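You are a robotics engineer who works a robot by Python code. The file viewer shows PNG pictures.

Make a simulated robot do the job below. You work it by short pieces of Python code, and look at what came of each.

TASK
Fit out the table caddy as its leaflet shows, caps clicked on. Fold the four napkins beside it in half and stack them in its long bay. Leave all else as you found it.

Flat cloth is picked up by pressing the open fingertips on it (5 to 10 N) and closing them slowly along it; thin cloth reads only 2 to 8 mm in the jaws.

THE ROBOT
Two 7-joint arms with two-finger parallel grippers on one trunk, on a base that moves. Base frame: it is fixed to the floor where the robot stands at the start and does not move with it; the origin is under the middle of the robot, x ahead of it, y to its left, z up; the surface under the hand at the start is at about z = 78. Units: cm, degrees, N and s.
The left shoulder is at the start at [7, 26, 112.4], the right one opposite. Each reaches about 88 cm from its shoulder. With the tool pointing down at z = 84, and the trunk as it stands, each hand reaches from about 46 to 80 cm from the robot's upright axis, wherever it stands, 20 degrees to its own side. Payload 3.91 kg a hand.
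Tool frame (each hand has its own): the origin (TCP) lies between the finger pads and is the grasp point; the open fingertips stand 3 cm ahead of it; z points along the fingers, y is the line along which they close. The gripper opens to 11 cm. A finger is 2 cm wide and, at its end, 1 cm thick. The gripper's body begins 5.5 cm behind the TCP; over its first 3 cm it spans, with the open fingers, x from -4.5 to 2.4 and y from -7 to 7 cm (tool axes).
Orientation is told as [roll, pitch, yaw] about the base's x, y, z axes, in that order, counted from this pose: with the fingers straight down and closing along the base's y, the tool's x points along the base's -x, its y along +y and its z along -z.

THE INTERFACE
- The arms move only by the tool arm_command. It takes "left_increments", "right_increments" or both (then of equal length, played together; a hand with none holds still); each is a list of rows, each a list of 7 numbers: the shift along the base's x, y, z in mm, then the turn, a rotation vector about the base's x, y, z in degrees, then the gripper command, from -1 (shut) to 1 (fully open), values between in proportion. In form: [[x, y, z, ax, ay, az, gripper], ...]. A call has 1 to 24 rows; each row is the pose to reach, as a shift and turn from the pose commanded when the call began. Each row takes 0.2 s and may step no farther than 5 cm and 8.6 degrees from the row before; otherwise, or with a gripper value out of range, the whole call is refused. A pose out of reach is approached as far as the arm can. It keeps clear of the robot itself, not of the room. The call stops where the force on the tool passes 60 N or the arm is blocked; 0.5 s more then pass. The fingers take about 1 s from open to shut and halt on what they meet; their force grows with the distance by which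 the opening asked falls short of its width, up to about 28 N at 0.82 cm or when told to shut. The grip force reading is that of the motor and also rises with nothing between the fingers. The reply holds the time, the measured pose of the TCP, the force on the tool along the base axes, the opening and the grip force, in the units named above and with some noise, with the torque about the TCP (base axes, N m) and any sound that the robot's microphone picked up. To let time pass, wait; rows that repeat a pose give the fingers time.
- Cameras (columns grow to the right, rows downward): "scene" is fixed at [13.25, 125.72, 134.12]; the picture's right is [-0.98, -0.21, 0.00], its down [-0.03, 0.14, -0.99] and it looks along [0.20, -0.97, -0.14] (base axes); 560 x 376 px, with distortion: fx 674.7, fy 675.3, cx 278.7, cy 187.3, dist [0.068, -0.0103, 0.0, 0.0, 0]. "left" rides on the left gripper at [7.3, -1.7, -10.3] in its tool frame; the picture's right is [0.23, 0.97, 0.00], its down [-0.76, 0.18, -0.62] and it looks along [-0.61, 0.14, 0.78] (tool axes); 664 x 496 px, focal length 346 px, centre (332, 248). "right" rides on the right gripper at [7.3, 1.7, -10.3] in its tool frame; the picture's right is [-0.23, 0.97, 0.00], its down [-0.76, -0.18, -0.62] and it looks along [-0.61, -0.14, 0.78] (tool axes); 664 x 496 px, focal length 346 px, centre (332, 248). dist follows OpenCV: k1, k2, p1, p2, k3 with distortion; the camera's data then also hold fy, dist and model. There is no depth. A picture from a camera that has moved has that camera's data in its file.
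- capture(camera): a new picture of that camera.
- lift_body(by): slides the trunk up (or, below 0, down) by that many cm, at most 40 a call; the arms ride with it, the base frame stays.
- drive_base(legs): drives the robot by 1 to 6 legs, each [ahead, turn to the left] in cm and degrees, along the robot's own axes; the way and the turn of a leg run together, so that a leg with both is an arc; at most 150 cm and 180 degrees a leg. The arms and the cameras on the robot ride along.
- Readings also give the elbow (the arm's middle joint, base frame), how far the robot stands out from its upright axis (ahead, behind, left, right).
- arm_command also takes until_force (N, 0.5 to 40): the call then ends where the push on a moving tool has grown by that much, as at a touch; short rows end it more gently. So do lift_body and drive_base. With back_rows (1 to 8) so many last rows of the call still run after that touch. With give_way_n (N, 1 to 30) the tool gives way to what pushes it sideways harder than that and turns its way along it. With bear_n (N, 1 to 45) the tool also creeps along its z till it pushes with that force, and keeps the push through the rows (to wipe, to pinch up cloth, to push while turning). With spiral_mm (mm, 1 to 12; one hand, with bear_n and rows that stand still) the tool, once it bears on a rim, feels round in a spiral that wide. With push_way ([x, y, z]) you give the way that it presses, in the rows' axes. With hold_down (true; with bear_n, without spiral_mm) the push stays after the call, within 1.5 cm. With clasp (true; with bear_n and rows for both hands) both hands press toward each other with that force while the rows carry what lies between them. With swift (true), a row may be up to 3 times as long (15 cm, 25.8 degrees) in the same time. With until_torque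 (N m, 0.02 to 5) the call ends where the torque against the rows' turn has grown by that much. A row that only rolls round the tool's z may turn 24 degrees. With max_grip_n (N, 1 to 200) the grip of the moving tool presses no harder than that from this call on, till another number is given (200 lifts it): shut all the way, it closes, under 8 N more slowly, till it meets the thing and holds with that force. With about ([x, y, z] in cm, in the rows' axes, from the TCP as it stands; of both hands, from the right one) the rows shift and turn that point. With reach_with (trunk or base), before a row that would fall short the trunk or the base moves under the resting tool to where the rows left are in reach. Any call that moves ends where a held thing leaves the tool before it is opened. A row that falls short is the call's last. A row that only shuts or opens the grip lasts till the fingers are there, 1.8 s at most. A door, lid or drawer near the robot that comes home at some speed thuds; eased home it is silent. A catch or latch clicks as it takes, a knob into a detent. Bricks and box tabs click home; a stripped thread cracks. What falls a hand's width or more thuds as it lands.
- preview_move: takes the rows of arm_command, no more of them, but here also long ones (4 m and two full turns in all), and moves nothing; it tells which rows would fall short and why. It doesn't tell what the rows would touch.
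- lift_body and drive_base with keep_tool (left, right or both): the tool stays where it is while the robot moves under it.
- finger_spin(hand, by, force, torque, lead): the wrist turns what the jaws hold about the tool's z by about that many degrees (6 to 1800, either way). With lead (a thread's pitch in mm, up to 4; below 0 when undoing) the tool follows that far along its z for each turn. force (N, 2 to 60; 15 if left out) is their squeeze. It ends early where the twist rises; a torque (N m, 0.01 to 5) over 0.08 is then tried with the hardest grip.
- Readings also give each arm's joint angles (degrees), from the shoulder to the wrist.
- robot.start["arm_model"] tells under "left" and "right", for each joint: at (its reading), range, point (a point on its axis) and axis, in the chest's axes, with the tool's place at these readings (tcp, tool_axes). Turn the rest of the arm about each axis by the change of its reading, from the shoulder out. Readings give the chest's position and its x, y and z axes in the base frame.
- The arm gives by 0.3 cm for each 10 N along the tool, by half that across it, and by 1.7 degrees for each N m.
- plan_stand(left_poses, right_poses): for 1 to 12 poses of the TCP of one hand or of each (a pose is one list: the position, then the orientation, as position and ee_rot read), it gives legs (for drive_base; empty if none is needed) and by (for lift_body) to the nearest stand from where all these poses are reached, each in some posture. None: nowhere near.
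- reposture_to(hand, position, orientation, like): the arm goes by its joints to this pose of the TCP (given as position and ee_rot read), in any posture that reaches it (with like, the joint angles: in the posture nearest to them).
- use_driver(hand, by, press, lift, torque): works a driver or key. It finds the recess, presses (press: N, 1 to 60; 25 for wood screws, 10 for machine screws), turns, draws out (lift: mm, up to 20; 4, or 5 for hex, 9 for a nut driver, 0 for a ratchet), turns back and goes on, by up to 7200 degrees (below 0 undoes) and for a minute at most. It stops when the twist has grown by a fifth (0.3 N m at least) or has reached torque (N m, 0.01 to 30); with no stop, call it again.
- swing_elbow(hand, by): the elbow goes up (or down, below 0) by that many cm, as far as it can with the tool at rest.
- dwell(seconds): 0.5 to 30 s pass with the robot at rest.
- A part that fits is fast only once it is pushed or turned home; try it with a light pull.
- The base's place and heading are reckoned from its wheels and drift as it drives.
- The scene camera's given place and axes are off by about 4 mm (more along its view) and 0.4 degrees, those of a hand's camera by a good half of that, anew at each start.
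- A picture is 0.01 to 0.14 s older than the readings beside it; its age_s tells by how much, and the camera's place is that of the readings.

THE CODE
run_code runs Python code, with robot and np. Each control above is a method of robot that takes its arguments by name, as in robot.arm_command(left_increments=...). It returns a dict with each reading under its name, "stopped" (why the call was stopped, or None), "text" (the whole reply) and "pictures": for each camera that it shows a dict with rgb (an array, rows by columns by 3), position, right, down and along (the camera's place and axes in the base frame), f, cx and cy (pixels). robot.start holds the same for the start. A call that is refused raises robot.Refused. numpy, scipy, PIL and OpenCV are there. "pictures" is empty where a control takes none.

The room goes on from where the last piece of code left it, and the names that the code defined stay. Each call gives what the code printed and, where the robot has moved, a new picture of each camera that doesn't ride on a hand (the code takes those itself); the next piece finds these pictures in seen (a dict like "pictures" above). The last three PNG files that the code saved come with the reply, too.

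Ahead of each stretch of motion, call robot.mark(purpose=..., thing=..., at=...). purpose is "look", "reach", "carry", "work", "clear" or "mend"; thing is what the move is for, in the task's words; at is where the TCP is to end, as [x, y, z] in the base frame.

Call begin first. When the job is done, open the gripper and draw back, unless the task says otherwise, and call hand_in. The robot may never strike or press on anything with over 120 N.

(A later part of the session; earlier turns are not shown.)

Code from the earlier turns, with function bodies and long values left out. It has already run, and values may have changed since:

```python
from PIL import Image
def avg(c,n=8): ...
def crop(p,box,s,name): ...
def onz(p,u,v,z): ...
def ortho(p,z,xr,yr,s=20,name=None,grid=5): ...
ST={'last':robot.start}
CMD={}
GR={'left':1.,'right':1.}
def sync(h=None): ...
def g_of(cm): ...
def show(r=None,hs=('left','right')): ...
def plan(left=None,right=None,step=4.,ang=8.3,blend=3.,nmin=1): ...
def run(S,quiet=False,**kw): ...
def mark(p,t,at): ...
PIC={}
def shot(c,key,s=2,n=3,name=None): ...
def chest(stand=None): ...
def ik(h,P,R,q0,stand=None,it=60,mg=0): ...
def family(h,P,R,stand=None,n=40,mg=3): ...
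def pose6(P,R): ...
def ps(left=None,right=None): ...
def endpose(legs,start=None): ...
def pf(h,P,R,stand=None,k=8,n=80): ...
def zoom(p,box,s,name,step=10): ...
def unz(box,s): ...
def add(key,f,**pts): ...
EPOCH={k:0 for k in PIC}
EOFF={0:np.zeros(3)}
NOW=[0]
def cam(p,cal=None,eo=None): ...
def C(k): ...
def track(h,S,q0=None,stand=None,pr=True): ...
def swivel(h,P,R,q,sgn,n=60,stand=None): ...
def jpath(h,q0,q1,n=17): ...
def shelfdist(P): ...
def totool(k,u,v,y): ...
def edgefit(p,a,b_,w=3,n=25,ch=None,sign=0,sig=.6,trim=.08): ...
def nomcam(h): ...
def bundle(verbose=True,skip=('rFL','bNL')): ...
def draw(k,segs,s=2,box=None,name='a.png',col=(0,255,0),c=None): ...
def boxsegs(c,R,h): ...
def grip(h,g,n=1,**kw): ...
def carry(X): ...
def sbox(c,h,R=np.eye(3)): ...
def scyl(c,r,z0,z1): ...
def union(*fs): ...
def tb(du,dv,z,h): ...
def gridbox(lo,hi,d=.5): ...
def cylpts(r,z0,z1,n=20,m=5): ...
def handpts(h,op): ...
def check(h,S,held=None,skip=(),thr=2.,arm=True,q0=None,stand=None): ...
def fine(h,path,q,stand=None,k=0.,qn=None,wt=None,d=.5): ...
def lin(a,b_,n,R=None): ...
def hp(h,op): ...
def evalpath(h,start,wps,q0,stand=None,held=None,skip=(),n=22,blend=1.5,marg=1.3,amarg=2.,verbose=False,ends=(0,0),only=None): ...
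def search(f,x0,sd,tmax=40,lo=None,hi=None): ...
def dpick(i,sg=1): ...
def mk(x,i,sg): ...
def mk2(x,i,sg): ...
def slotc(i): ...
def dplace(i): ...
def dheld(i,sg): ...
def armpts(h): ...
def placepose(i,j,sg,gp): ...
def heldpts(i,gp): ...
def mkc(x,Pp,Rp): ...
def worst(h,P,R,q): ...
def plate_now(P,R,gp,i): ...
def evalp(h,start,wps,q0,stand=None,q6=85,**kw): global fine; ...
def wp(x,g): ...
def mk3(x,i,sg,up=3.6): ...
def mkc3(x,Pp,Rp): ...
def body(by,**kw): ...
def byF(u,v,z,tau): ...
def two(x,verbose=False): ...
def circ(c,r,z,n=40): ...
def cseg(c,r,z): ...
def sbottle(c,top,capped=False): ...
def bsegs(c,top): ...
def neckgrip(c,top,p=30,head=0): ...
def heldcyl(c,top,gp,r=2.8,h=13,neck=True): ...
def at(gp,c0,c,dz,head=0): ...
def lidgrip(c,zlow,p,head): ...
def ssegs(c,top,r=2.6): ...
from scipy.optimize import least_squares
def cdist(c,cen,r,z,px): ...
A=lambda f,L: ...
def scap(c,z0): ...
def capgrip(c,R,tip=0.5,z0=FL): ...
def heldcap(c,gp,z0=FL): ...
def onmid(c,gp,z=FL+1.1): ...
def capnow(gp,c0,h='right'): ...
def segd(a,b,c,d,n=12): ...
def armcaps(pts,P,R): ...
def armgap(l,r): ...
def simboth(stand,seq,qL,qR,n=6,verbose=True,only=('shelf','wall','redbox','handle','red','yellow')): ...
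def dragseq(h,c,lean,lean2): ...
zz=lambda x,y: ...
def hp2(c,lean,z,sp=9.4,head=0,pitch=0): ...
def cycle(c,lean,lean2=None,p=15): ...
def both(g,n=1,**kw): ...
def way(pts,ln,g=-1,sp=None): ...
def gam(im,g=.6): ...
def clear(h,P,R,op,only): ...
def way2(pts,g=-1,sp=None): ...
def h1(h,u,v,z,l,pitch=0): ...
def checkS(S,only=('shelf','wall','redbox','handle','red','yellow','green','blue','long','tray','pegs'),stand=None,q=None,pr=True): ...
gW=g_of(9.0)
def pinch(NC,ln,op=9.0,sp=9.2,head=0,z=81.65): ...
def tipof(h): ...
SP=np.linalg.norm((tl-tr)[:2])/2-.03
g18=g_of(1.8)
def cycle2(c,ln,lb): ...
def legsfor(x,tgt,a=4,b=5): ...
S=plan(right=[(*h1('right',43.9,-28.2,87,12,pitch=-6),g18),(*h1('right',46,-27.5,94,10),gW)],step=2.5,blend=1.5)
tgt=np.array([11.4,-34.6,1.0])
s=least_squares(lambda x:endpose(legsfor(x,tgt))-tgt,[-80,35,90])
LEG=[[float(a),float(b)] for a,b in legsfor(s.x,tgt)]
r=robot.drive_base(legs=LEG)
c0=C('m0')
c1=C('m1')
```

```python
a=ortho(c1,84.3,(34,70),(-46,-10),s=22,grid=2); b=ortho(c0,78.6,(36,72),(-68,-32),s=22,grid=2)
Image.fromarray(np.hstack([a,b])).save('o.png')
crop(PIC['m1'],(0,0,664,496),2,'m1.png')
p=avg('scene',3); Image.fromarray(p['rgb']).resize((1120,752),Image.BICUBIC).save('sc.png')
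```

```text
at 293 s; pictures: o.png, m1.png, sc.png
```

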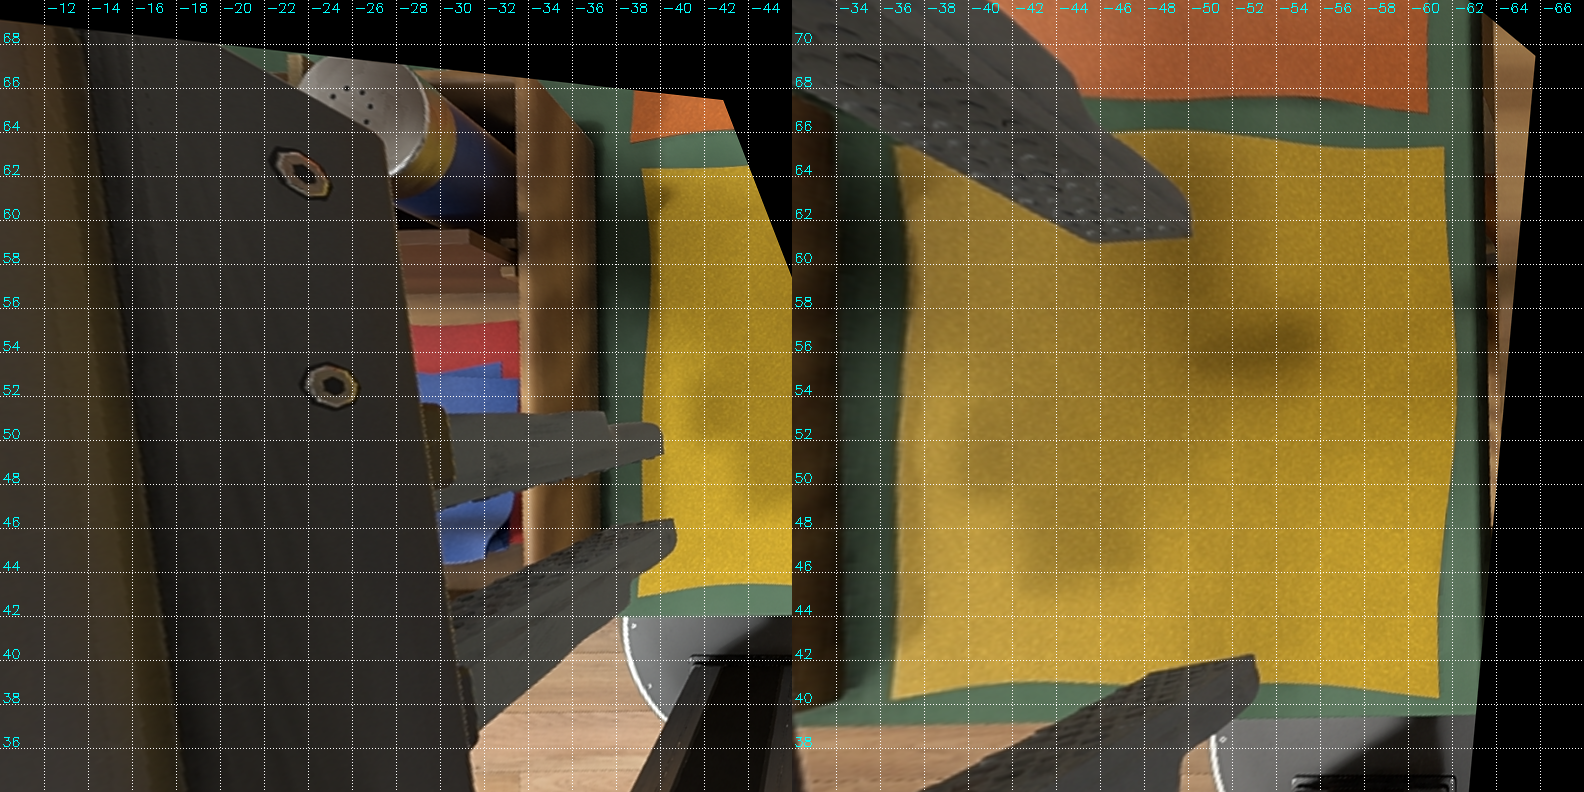

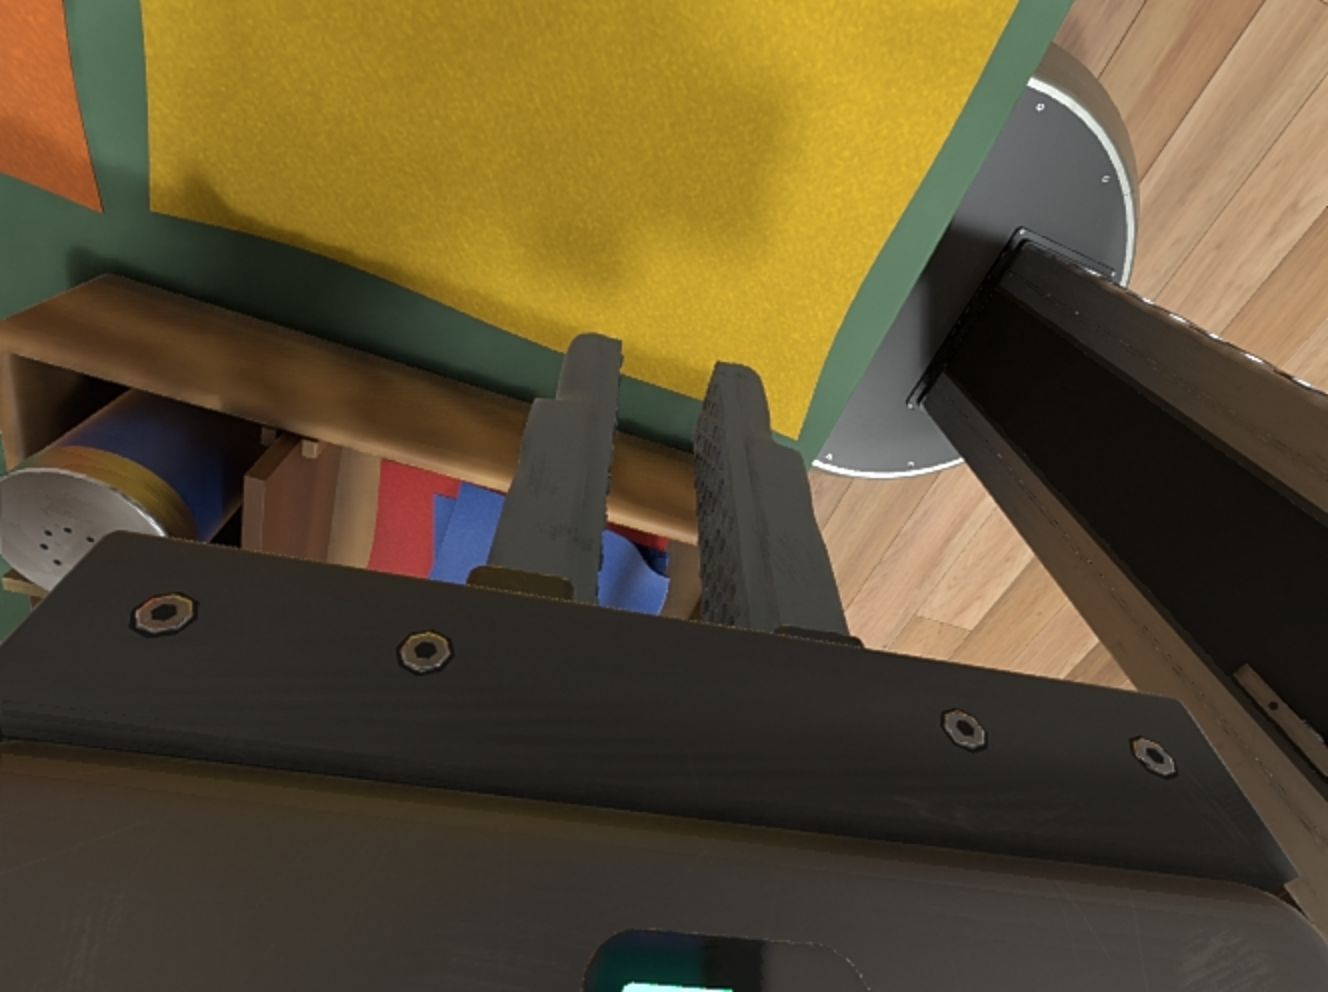

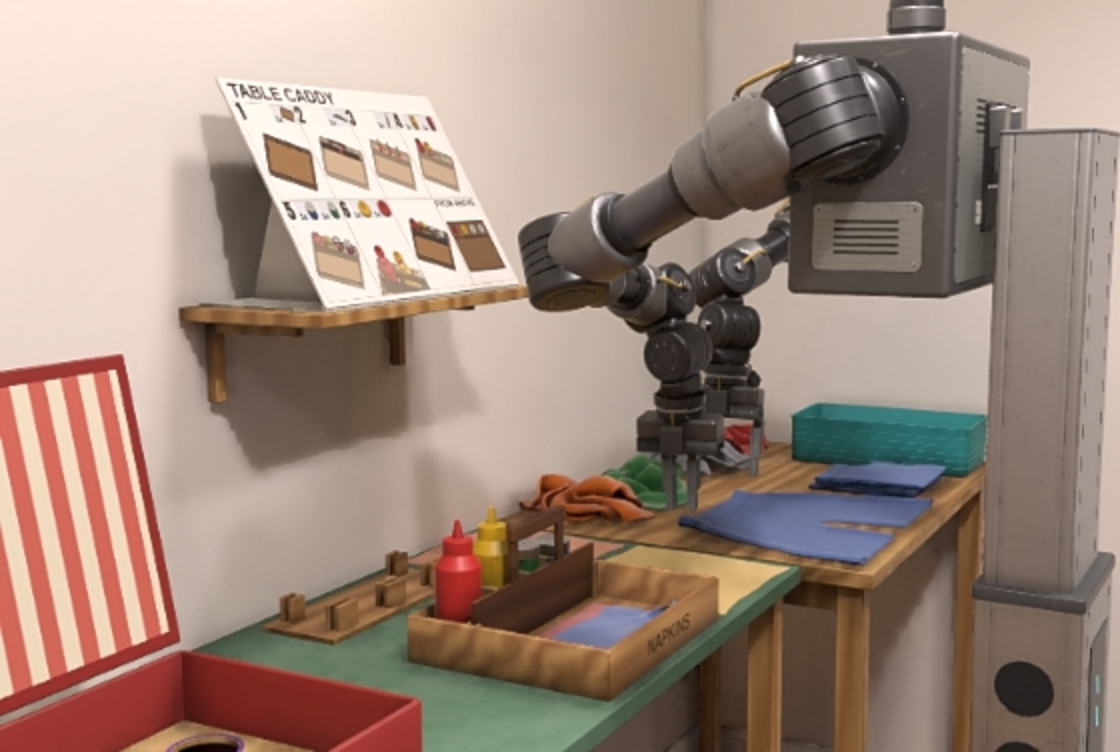

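```python
VH=-17.85
NCy=(53.6,-49.3); LN=(-7,10)
dn=hp2(NCy,LN,81.65,sp=9.2); g=g_of(6.3)
S=plan(left=[(*dn[0],g)],right=[(*dn[1],g)],step=2.0)
q=checkS(S)
# simulate the remainder from the pinch pose
sv=dict(CMD); svg=dict(GR); svSP=SP
CMD['left']=dn[0]; CMD['right']=dn[1]; GR['left']=GR['right']=-1; SP=9.17
w=way2([(53.6,-49.3,101,0,LN),(53.8,-46,102,0,LN),(54.3,VH,101,0,LN),(55,VH,95,0,LN),(54.7,VH,93.3,2,LN),(52.2,VH,90.9,10,LN),(49.1,VH,88.2,16,LN),(46.1,VH,85.5,20,LN)])
S2=plan(**w,step=3); checkS(S2,q=q)
CMD.update(sv); GR.update(svg); SP=svSP
```

```text
left err 0.01 lm 13(j5) max|q6| 24 end [  59.   -7. -114.   63.  -52.  -17. -110.] {'body/long': 1.9}
right err 0.01 lm 24(j5) max|q6| 21 end [  54.   37. -102.   88.  -46.  -20.   42.] {}
rows 9 arm gap 12.9 hand gap 7.7
left err 0.01 lm 9(j5) max|q6| 53 end [  45.   52. -110.  116.  -11.  -53. -157.] {}
right err 0.02 lm 9(j5) max|q6| 55 end [  55.   -8. -117.   89.  -56.  -55.   89.] {}
rows 26 arm gap 13.2 hand gap 8.2
at 293 s; pictures: none, as the robot has not moved
```

```python
mark('reach','yellow napkin',dn[1][0])
r=pinch(NCy,LN,op=6.3)
sync()
print(tipof('left'),tipof('right'))
shot('left','m2'); shot('right','m3'); EPOCH['m2']=EPOCH['m3']=3
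```

```text
t 305.7 stopped: None
  left uvz [ 53.72 -39.99  81.3 ] rpy [-0.3  7.  90. ] F [ 1.9  -1.39  8.  ] M [-0.02 -0.08  0.02] open 0.26 grip 12.4 elbow [ 50.3  -17.04 120.  ] q [58.6, -8.1, -114.7, 61.5, -51.2, -16.2, -110.7]
  right uvz [ 53.61 -58.8   81.27] rpy [  0.2 -10.2  90. ] F [-0.1   1.65  4.6 ] M [-0.01 -0.08 -0.01] open 0.81 grip 6.0 elbow [ 44.72 -80.83 120.7 ] q [53.6, 36.1, -102.2, 86.6, -45.5, -19.0, 41.7]
  | left joints allow a turn about the tool's z of: [80.0, -240.0]
  | right joints allow a turn about the tool's z of: [150.0, -230.0]
  | stops so far: 1
[ 53.73 -40.35  78.32] [ 53.6  -58.27  78.32]
at 306 s; pictures: scene, m2.png, m3.png
```

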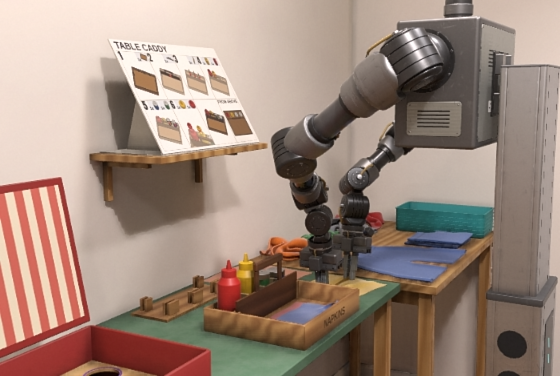

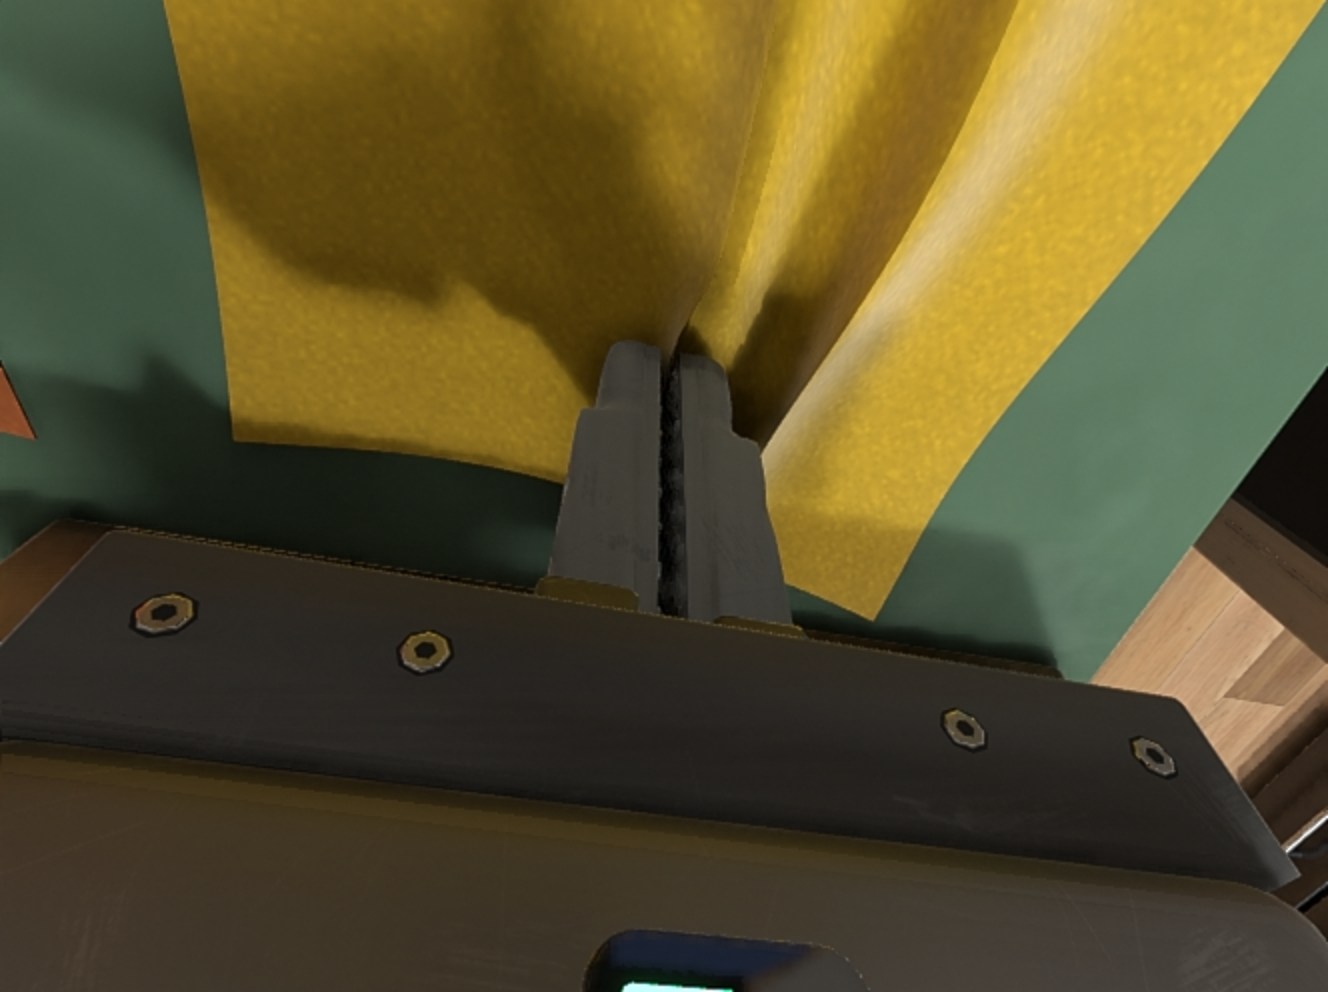

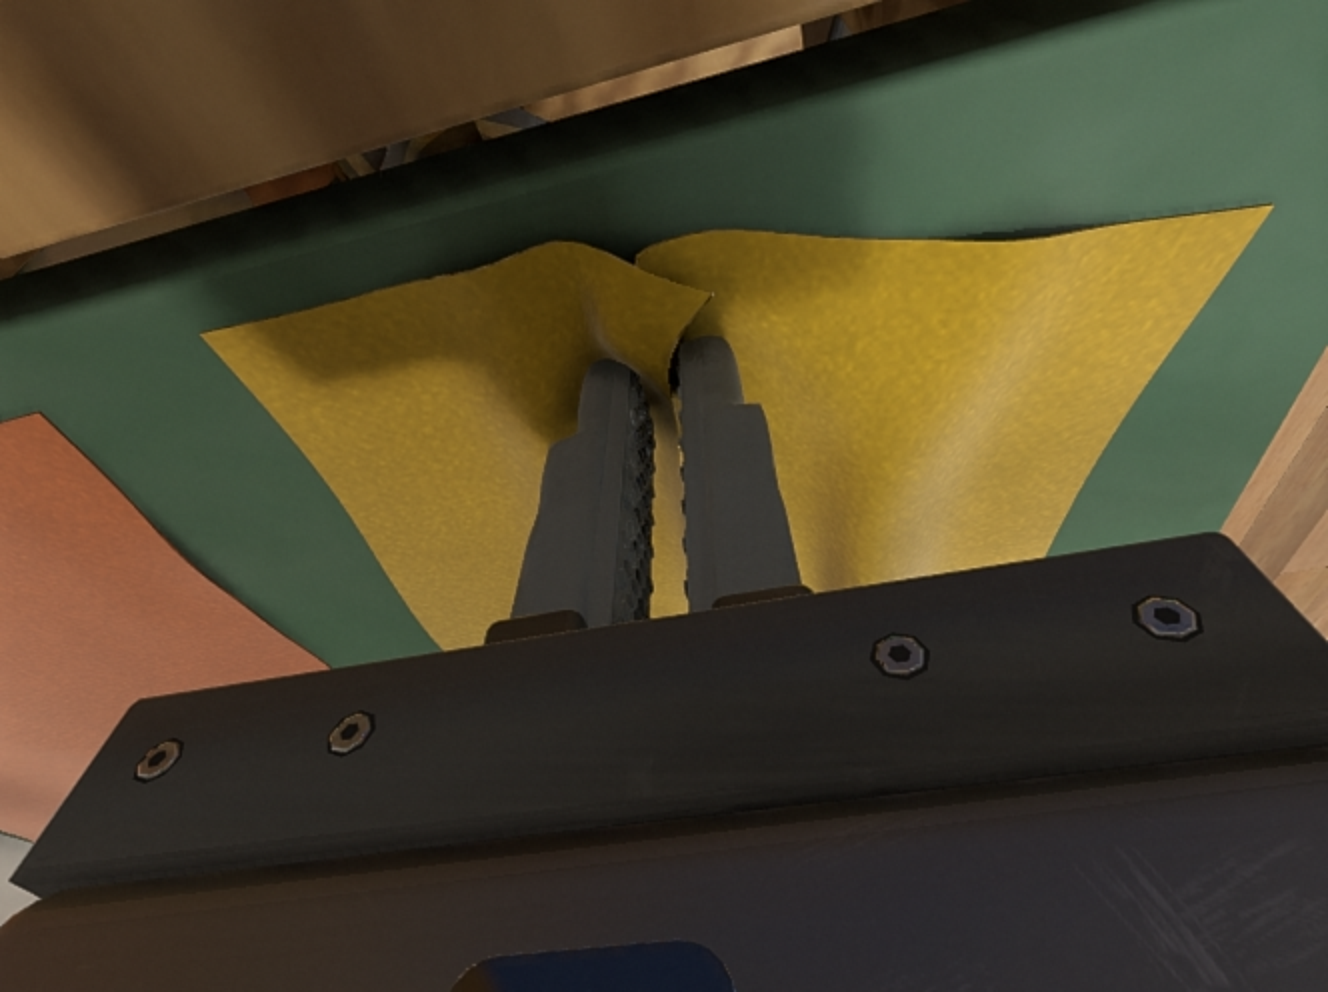

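```python
r=robot.capture(camera='right'); print(r['text'][:900]); 
a=ortho(C('m2'),78.6,(36,72),(-56,-30),s=22,grid=2); b=ortho(C('m3'),78.6,(36,72),(-68,-42),s=22,grid=2)
Image.fromarray(np.hstack([a,b])).save('o.png')
zoom(PIC['m3'],(250,90,430,260),6,'z.png')
print(ST['last']['text'])
```

```text
taken
time: 305.7
left_position: [39.3, -54.22, 81.3]
left_ee_rot: [-0.3, 7.0, 72.6]
left_wrist_force: [1.4, -1.9, 8.0]
left_mean force: [0.56, -1.18, 6.74]
left_wrist_torque: [-0.04, -0.07, 0.02]
left_opening: 0.26
left_finger_force: 12.4
left_joint angles: [58.6, -8.1, -114.7, 61.5, -51.2, -16.2, -110.7]
left_elbow: [42.9, -31.3, 120.0]
right_position: [33.57, -72.14, 81.27]
right_ee_rot: [0.2, -10.2, 72.6]
right_wrist_force: [0.4, 1.6, 4.6]
right_mean force: [-0.41, 1.13, 6.87]
right_wrist_torque: [-0.03, -0.07, -0.01]
right_opening: 0.81
right_finger_force: 6.0
right_joint angles: [53.6, 36.1, -102.2, 86.6, -45.5, -19.0, 41.7]
right_elbow: [18.5, -90.5, 120.7]
left joints allow a turn about the tool's z of: [80.0, -240.0]
right joints allow a turn about the tool's z of: [150.0, -230.0]
trunk travel left (down, up): [-91.5, 2.5]
robot x, y, heading: [1.24, -37.25, -17.5]
stands out: [49.0, 28.0, 32.0, 54.0]
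chest position: [1.18, -36.85, 140.45]
chest axes: [[0.9532, -0.3023, 0.0009], [0.3023, 0.9532, -0.0002], [-0.0008, 0.0005, 1.0]]
stops so far: 1
at 306 s; pictures: o.png, z.png
```

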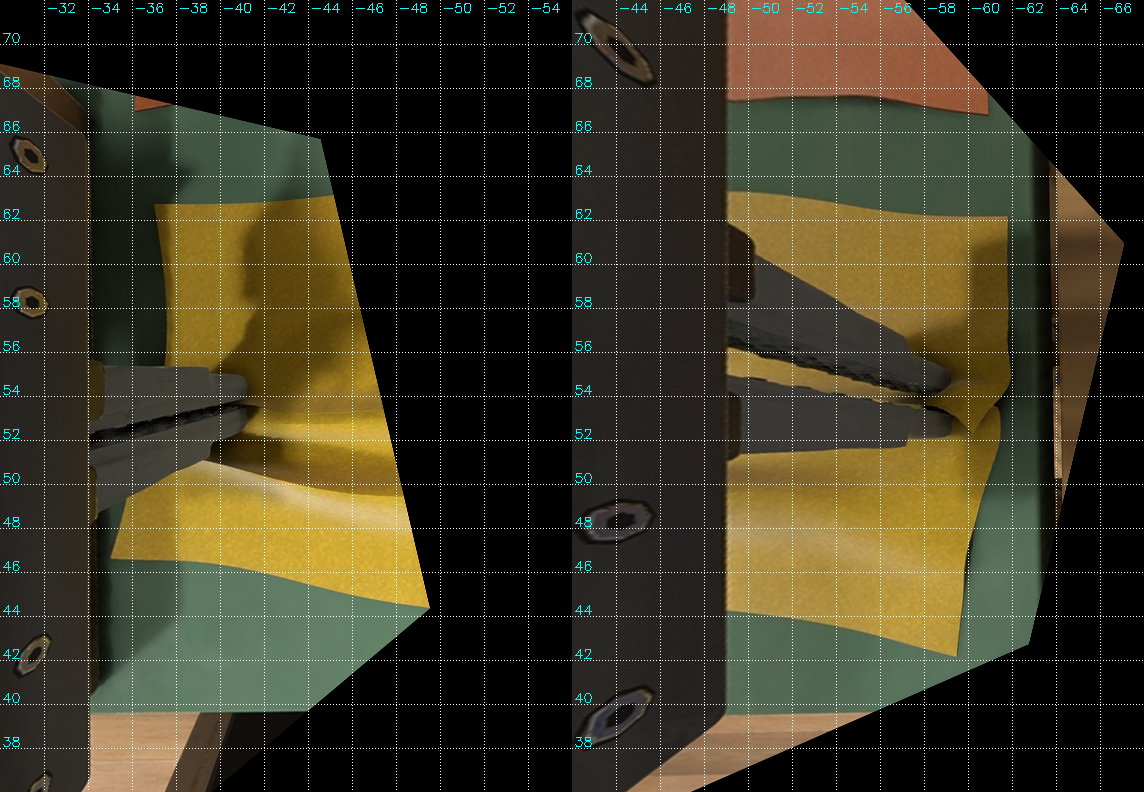

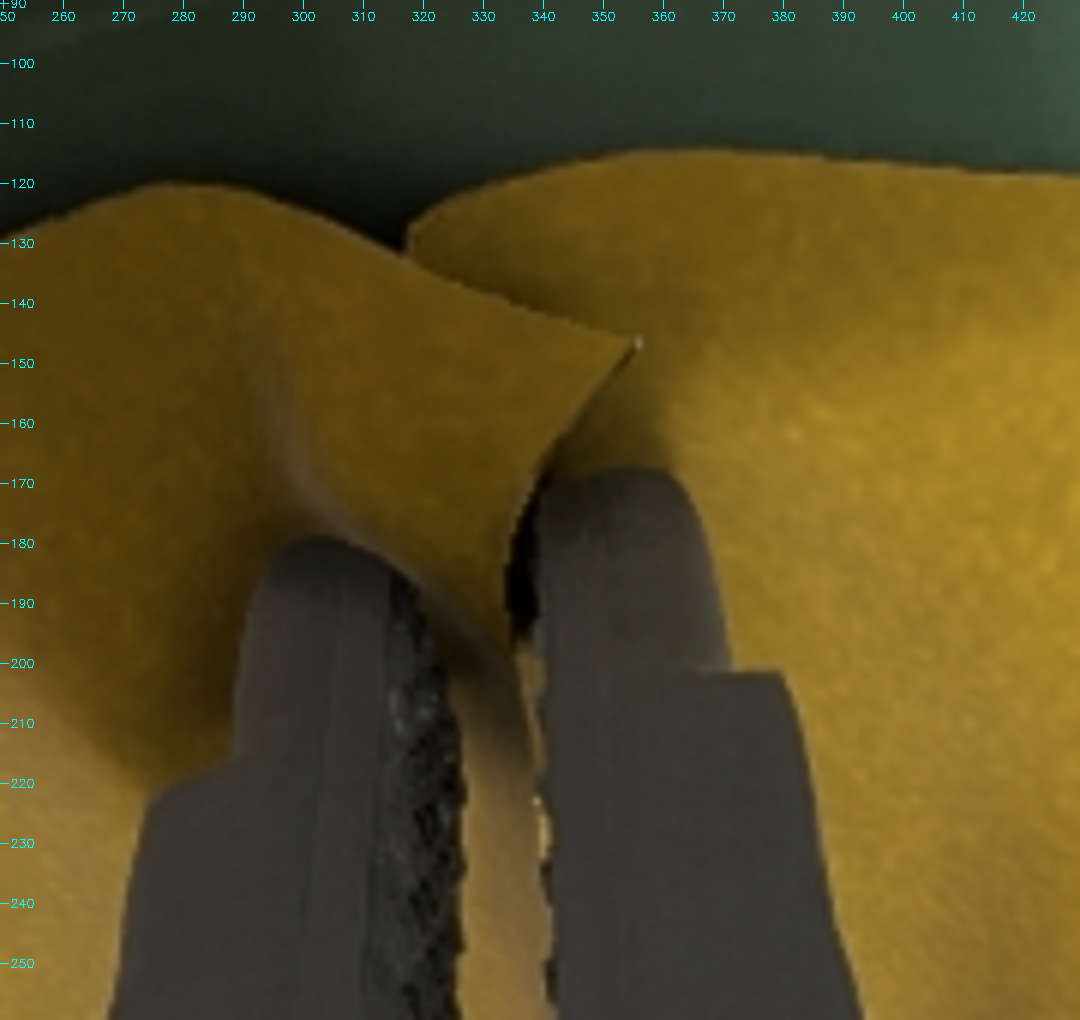

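```python
r=robot.dwell(seconds=0.5); ST['last']=r; show(r)
shot('right','m3b'); EPOCH['m3b']=3
zoom(PIC['m2'],(250,100,430,270),6,'z.png')
```

```text
t 306.6 stopped: None
  left uvz [ 53.73 -39.98  81.3 ] rpy [-0.2  7.  90. ] F [ 1.55 -1.61  7.9 ] M [-0.03 -0.06  0.02] open 0.26 grip 12.5 elbow [ 50.3  -17.04 120.  ] q [58.6, -8.1, -114.7, 61.5, -51.2, -16.2, -110.7]
  right uvz [ 53.62 -58.8   81.27] rpy [  0.2 -10.2  90. ] F [-0.6   1.59  5.7 ] M [-0.02 -0.03 -0.01] open 0.85 grip 6.2 elbow [ 44.72 -80.83 120.7 ] q [53.5, 36.1, -102.2, 86.7, -45.5, -19.1, 41.6]
  | stops so far: 1
at 307 s; pictures: scene, m3b.png, z.png
```

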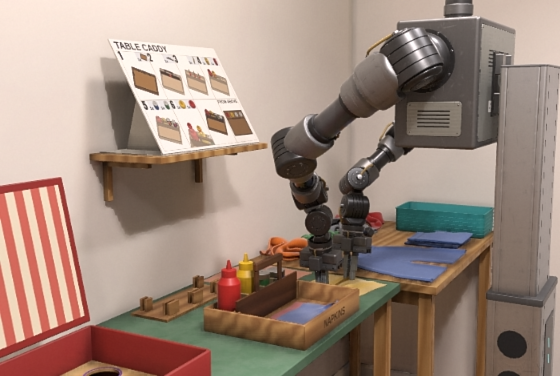

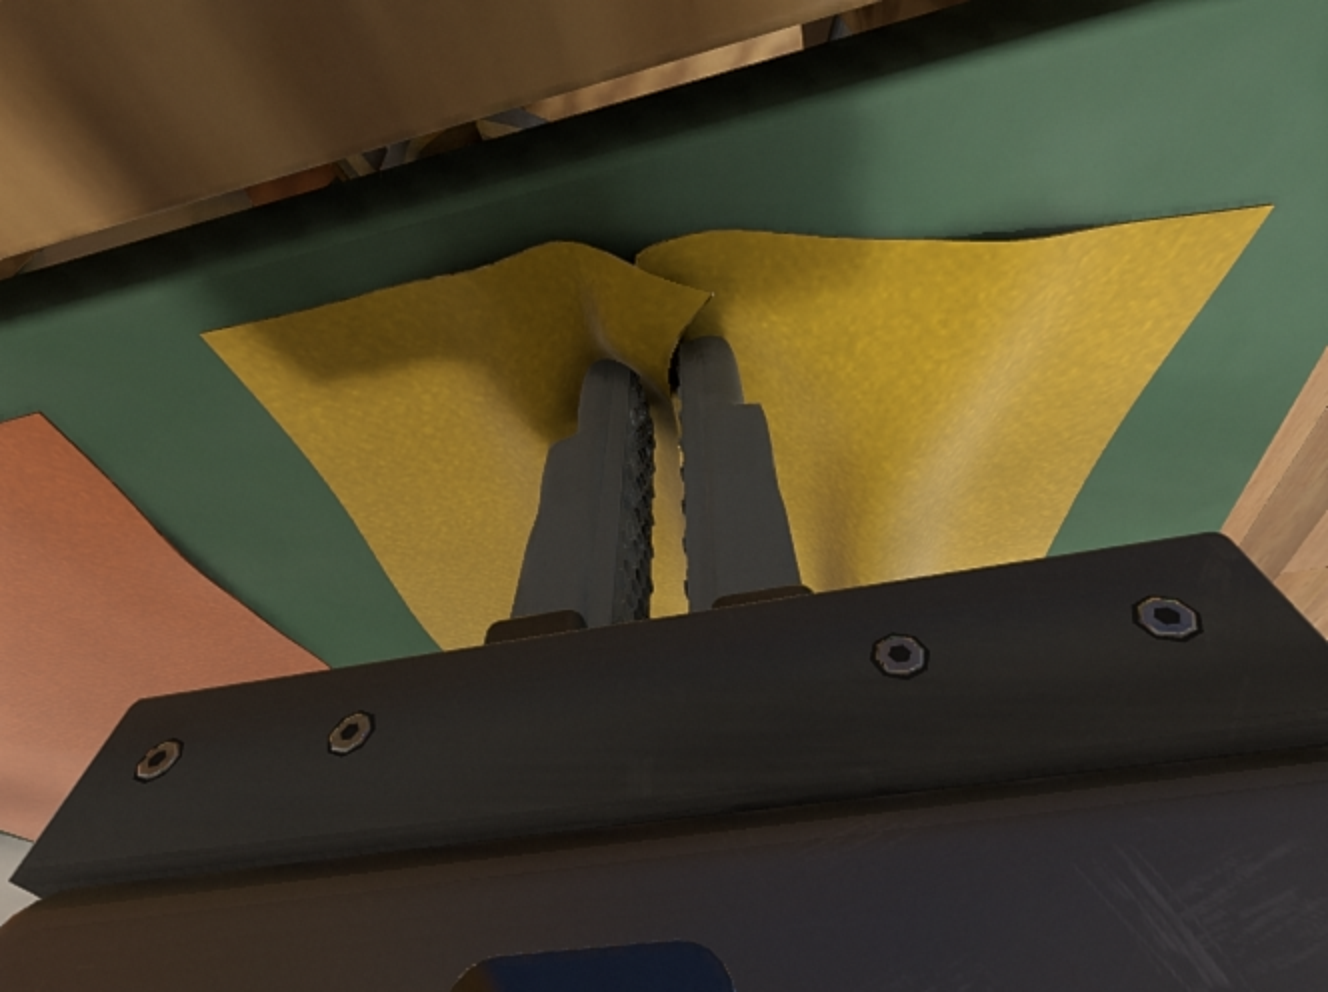

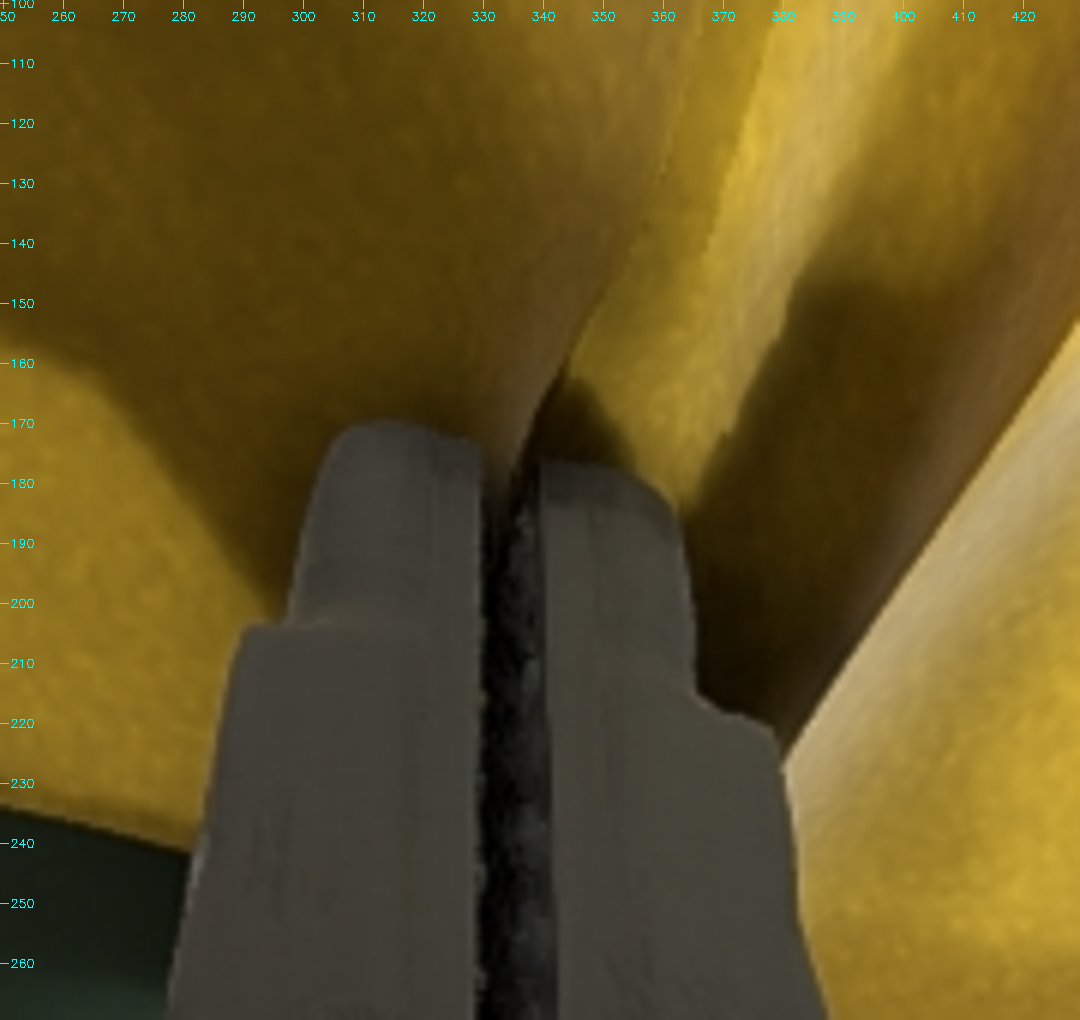

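```python
r=run({'right':[(CMD['right'][0],CMD['right'][1],-1)]*2})
shot('right','m3c'); EPOCH['m3c']=3
```

```text
t 307.0 stopped: None
  right uvz [ 53.62 -58.8   81.27] rpy [  0.2 -10.2  90. ] F [-0.7   1.56  5.8 ] M [-0.02 -0.06 -0.01] open 0.85 grip 6.2 elbow [ 44.72 -80.83 120.7 ] q [53.5, 36.1, -102.2, 86.7, -45.5, -19.1, 41.6]
  | right joints allow a turn about the tool's z of: [150.0, -230.0]
  | stops so far: 1
at 307 s; pictures: scene, m3c.png
```

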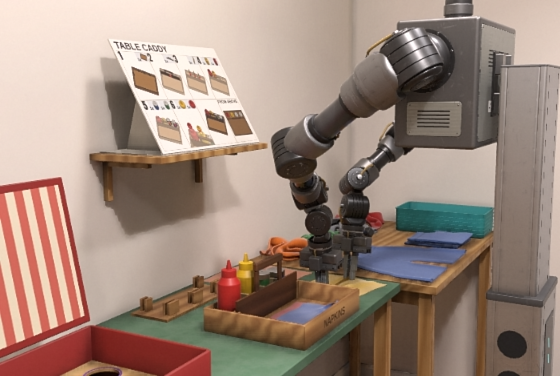

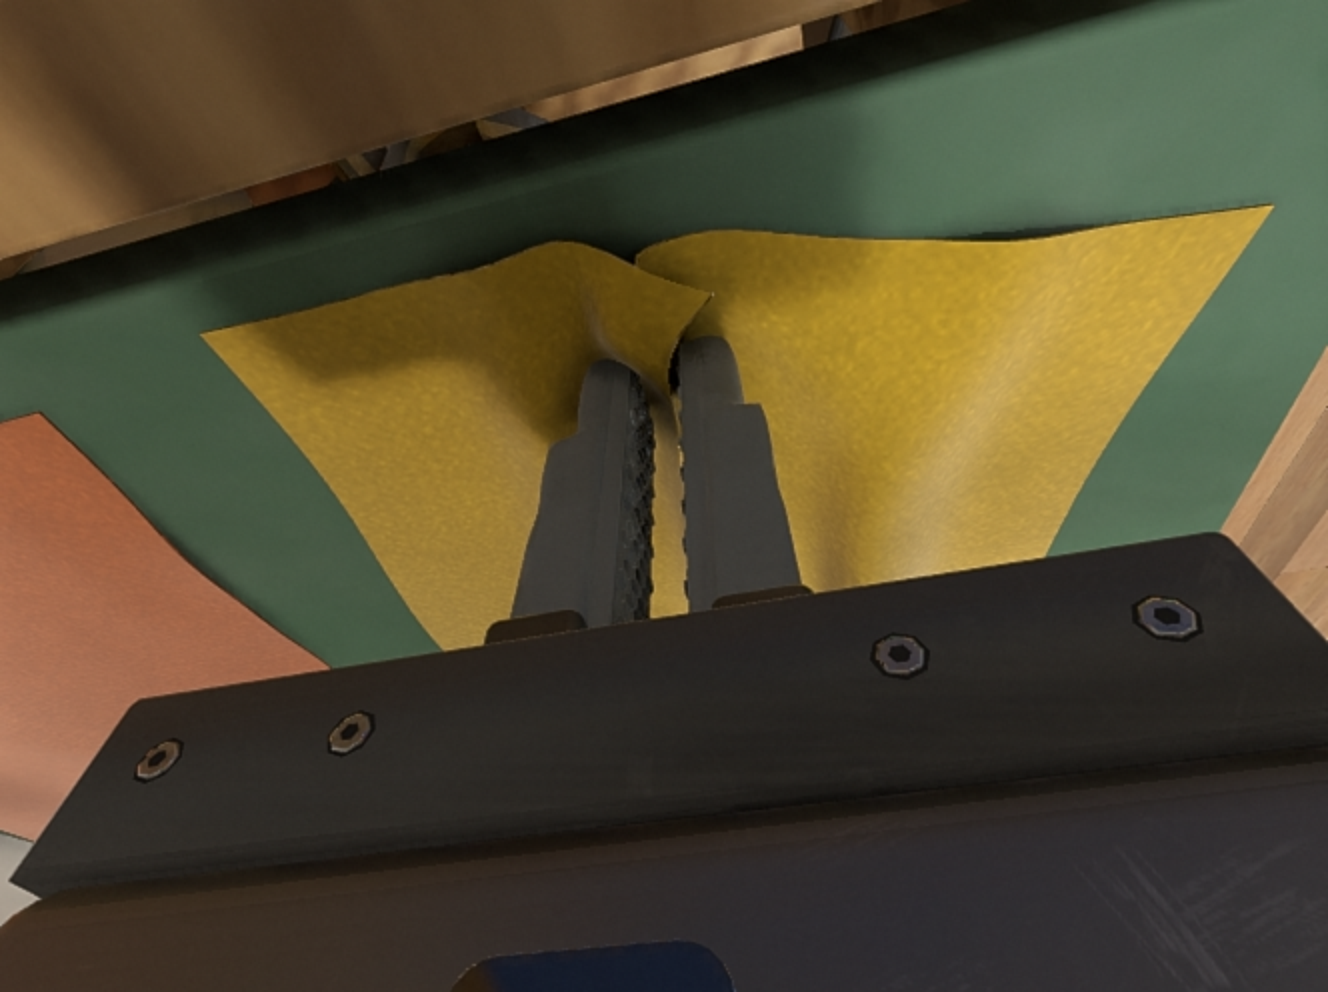

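```python
r=run({'right':[(CMD['right'][0],CMD['right'][1],-1)]*2},max_grip_n=200)
print([k for k in ST.keys()])
```

```text
t 307.5 stopped: None
  right uvz [ 53.62 -58.8   81.27] rpy [  0.2 -10.2  90. ] F [-0.82  1.63  5.7 ] M [-0.02 -0.07 -0.01] open 0.85 grip 5.9 elbow [ 44.72 -80.83 120.7 ] q [53.5, 36.1, -102.2, 86.7, -45.5, -19.1, 41.6]
  | right joints allow a turn about the tool's z of: [150.0, -230.0]
  | stops so far: 1
['last']
at 308 s; pictures: scene
```

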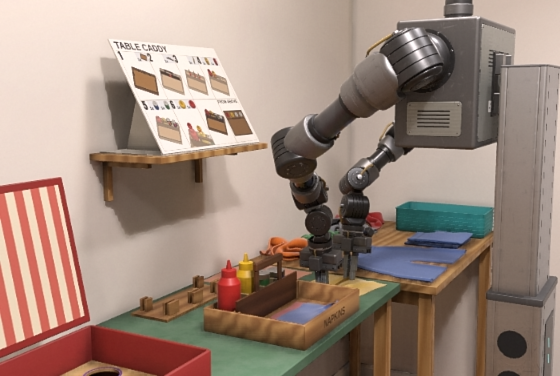

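```python
sync(); tl,tr_=tipof('left'),tipof('right'); SP=(tl[1]-tr_[1])/2-0.03; c=((tl+tr_)/2); print(SP,c)
mark('carry','yellow napkin',hp2((46.1,VH),LN,85.5,sp=SP,pitch=20)[1][0])
S=plan(**way2([(c[0],c[1],84.5,0,LN)]),step=1.0)
r=run(S)
shot('left','m4'); shot('right','m5'); EPOCH['m4']=EPOCH['m5']=3
```

```text
8.928316819728307 [ 53.67 -49.31  78.32]
t 309.3 stopped: None
  left uvz [ 53.58 -39.8   84.26] rpy [ 0.4  7.  90. ] F [ 0.1   0.03 -0.9 ] M [-0.05  0.02  0.01] open 0.26 grip 12.6 elbow [ 51.61 -15.89 121.7 ] q [61.6, -6.1, -112.4, 68.6, -55.0, -17.3, -106.6]
  right uvz [ 53.71 -58.85  84.38] rpy [-0.1 -9.9 90.1] F [ 0.01  0.32 -0.2 ] M [-0.04 -0.01  0.02] open 0.18 grip 22.5 elbow [ 44.98 -82.   122.3 ] q [56.1, 38.2, -100.8, 92.9, -49.8, -20.9, 45.6]
  | left joints allow a turn about the tool's z of: [90.0, -260.0]
  | right joints allow a turn about the tool's z of: [140.0, -230.0]
  | stops so far: 1
at 309 s; pictures: scene, m4.png, m5.png
```

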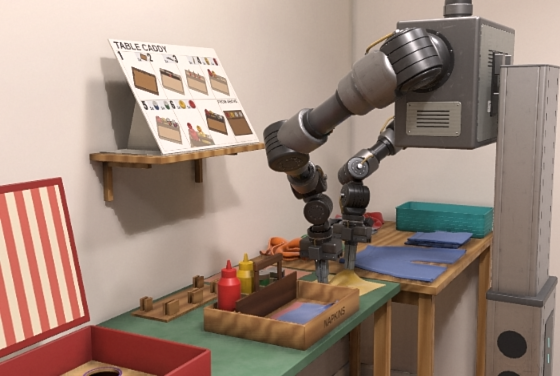

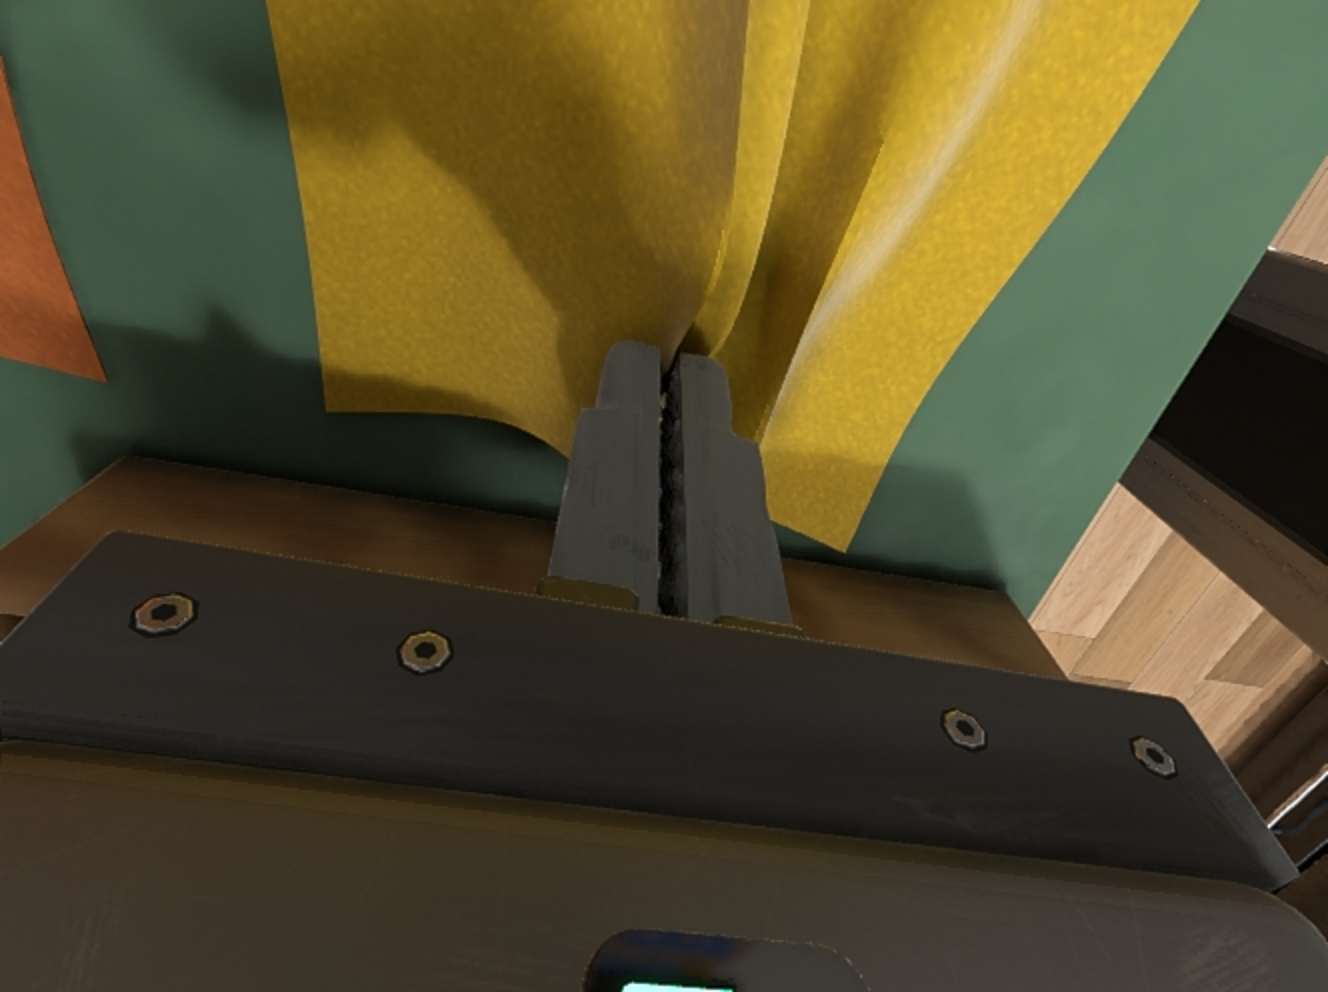

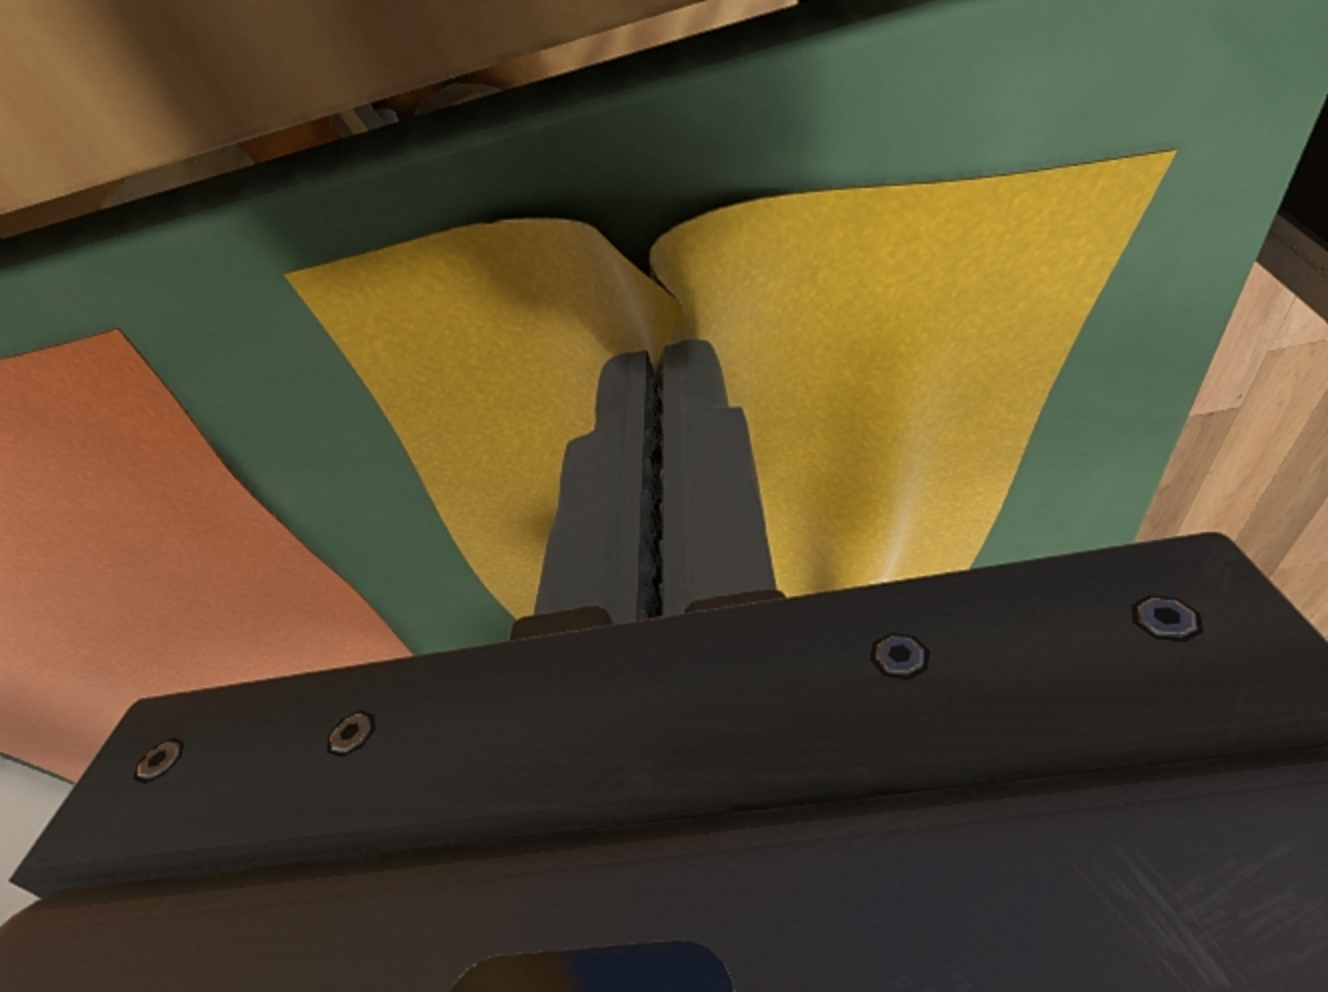

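```python
S=plan(**way2([(c[0],c[1],100,0,LN)]),step=2.5)
r=run(S)
shot('left','m6'); shot('right','m7'); EPOCH['m6']=EPOCH['m7']=3
p=shot('scene','m8',s=0); zoom(p,(270,200,410,330),7,'z.png')
```

```text
t 311.7 stopped: None
  left uvz [ 53.61 -39.86  99.74] rpy [ 0.4  7.  90. ] F [-0.29 -0.09 -1.2 ] M [-0.02 -0.03  0.01] open 0.26 grip 12.5 elbow [ 55.98 -14.11 132.1 ] q [78.2, -3.2, -104.7, 92.6, -69.3, -12.7, -85.5]
  right uvz [ 53.71 -58.87  99.86] rpy [-0.2 -9.8 90.1] F [-0.09  0.29 -0.1 ] M [-0.03 -0.03  0.01] open 0.18 grip 22.1 elbow [ 46.72 -85.23 131.  ] q [71.5, 44.3, -95.6, 116.3, -69.3, -16.7, 67.4]
  | left joints allow a turn about the tool's z of: [110.0, -260.0]
  | right joints allow a turn about the tool's z of: [100.0, -240.0]
  | stops so far: 1
at 312 s; pictures: scene, m6.png, m7.png, z.png
```

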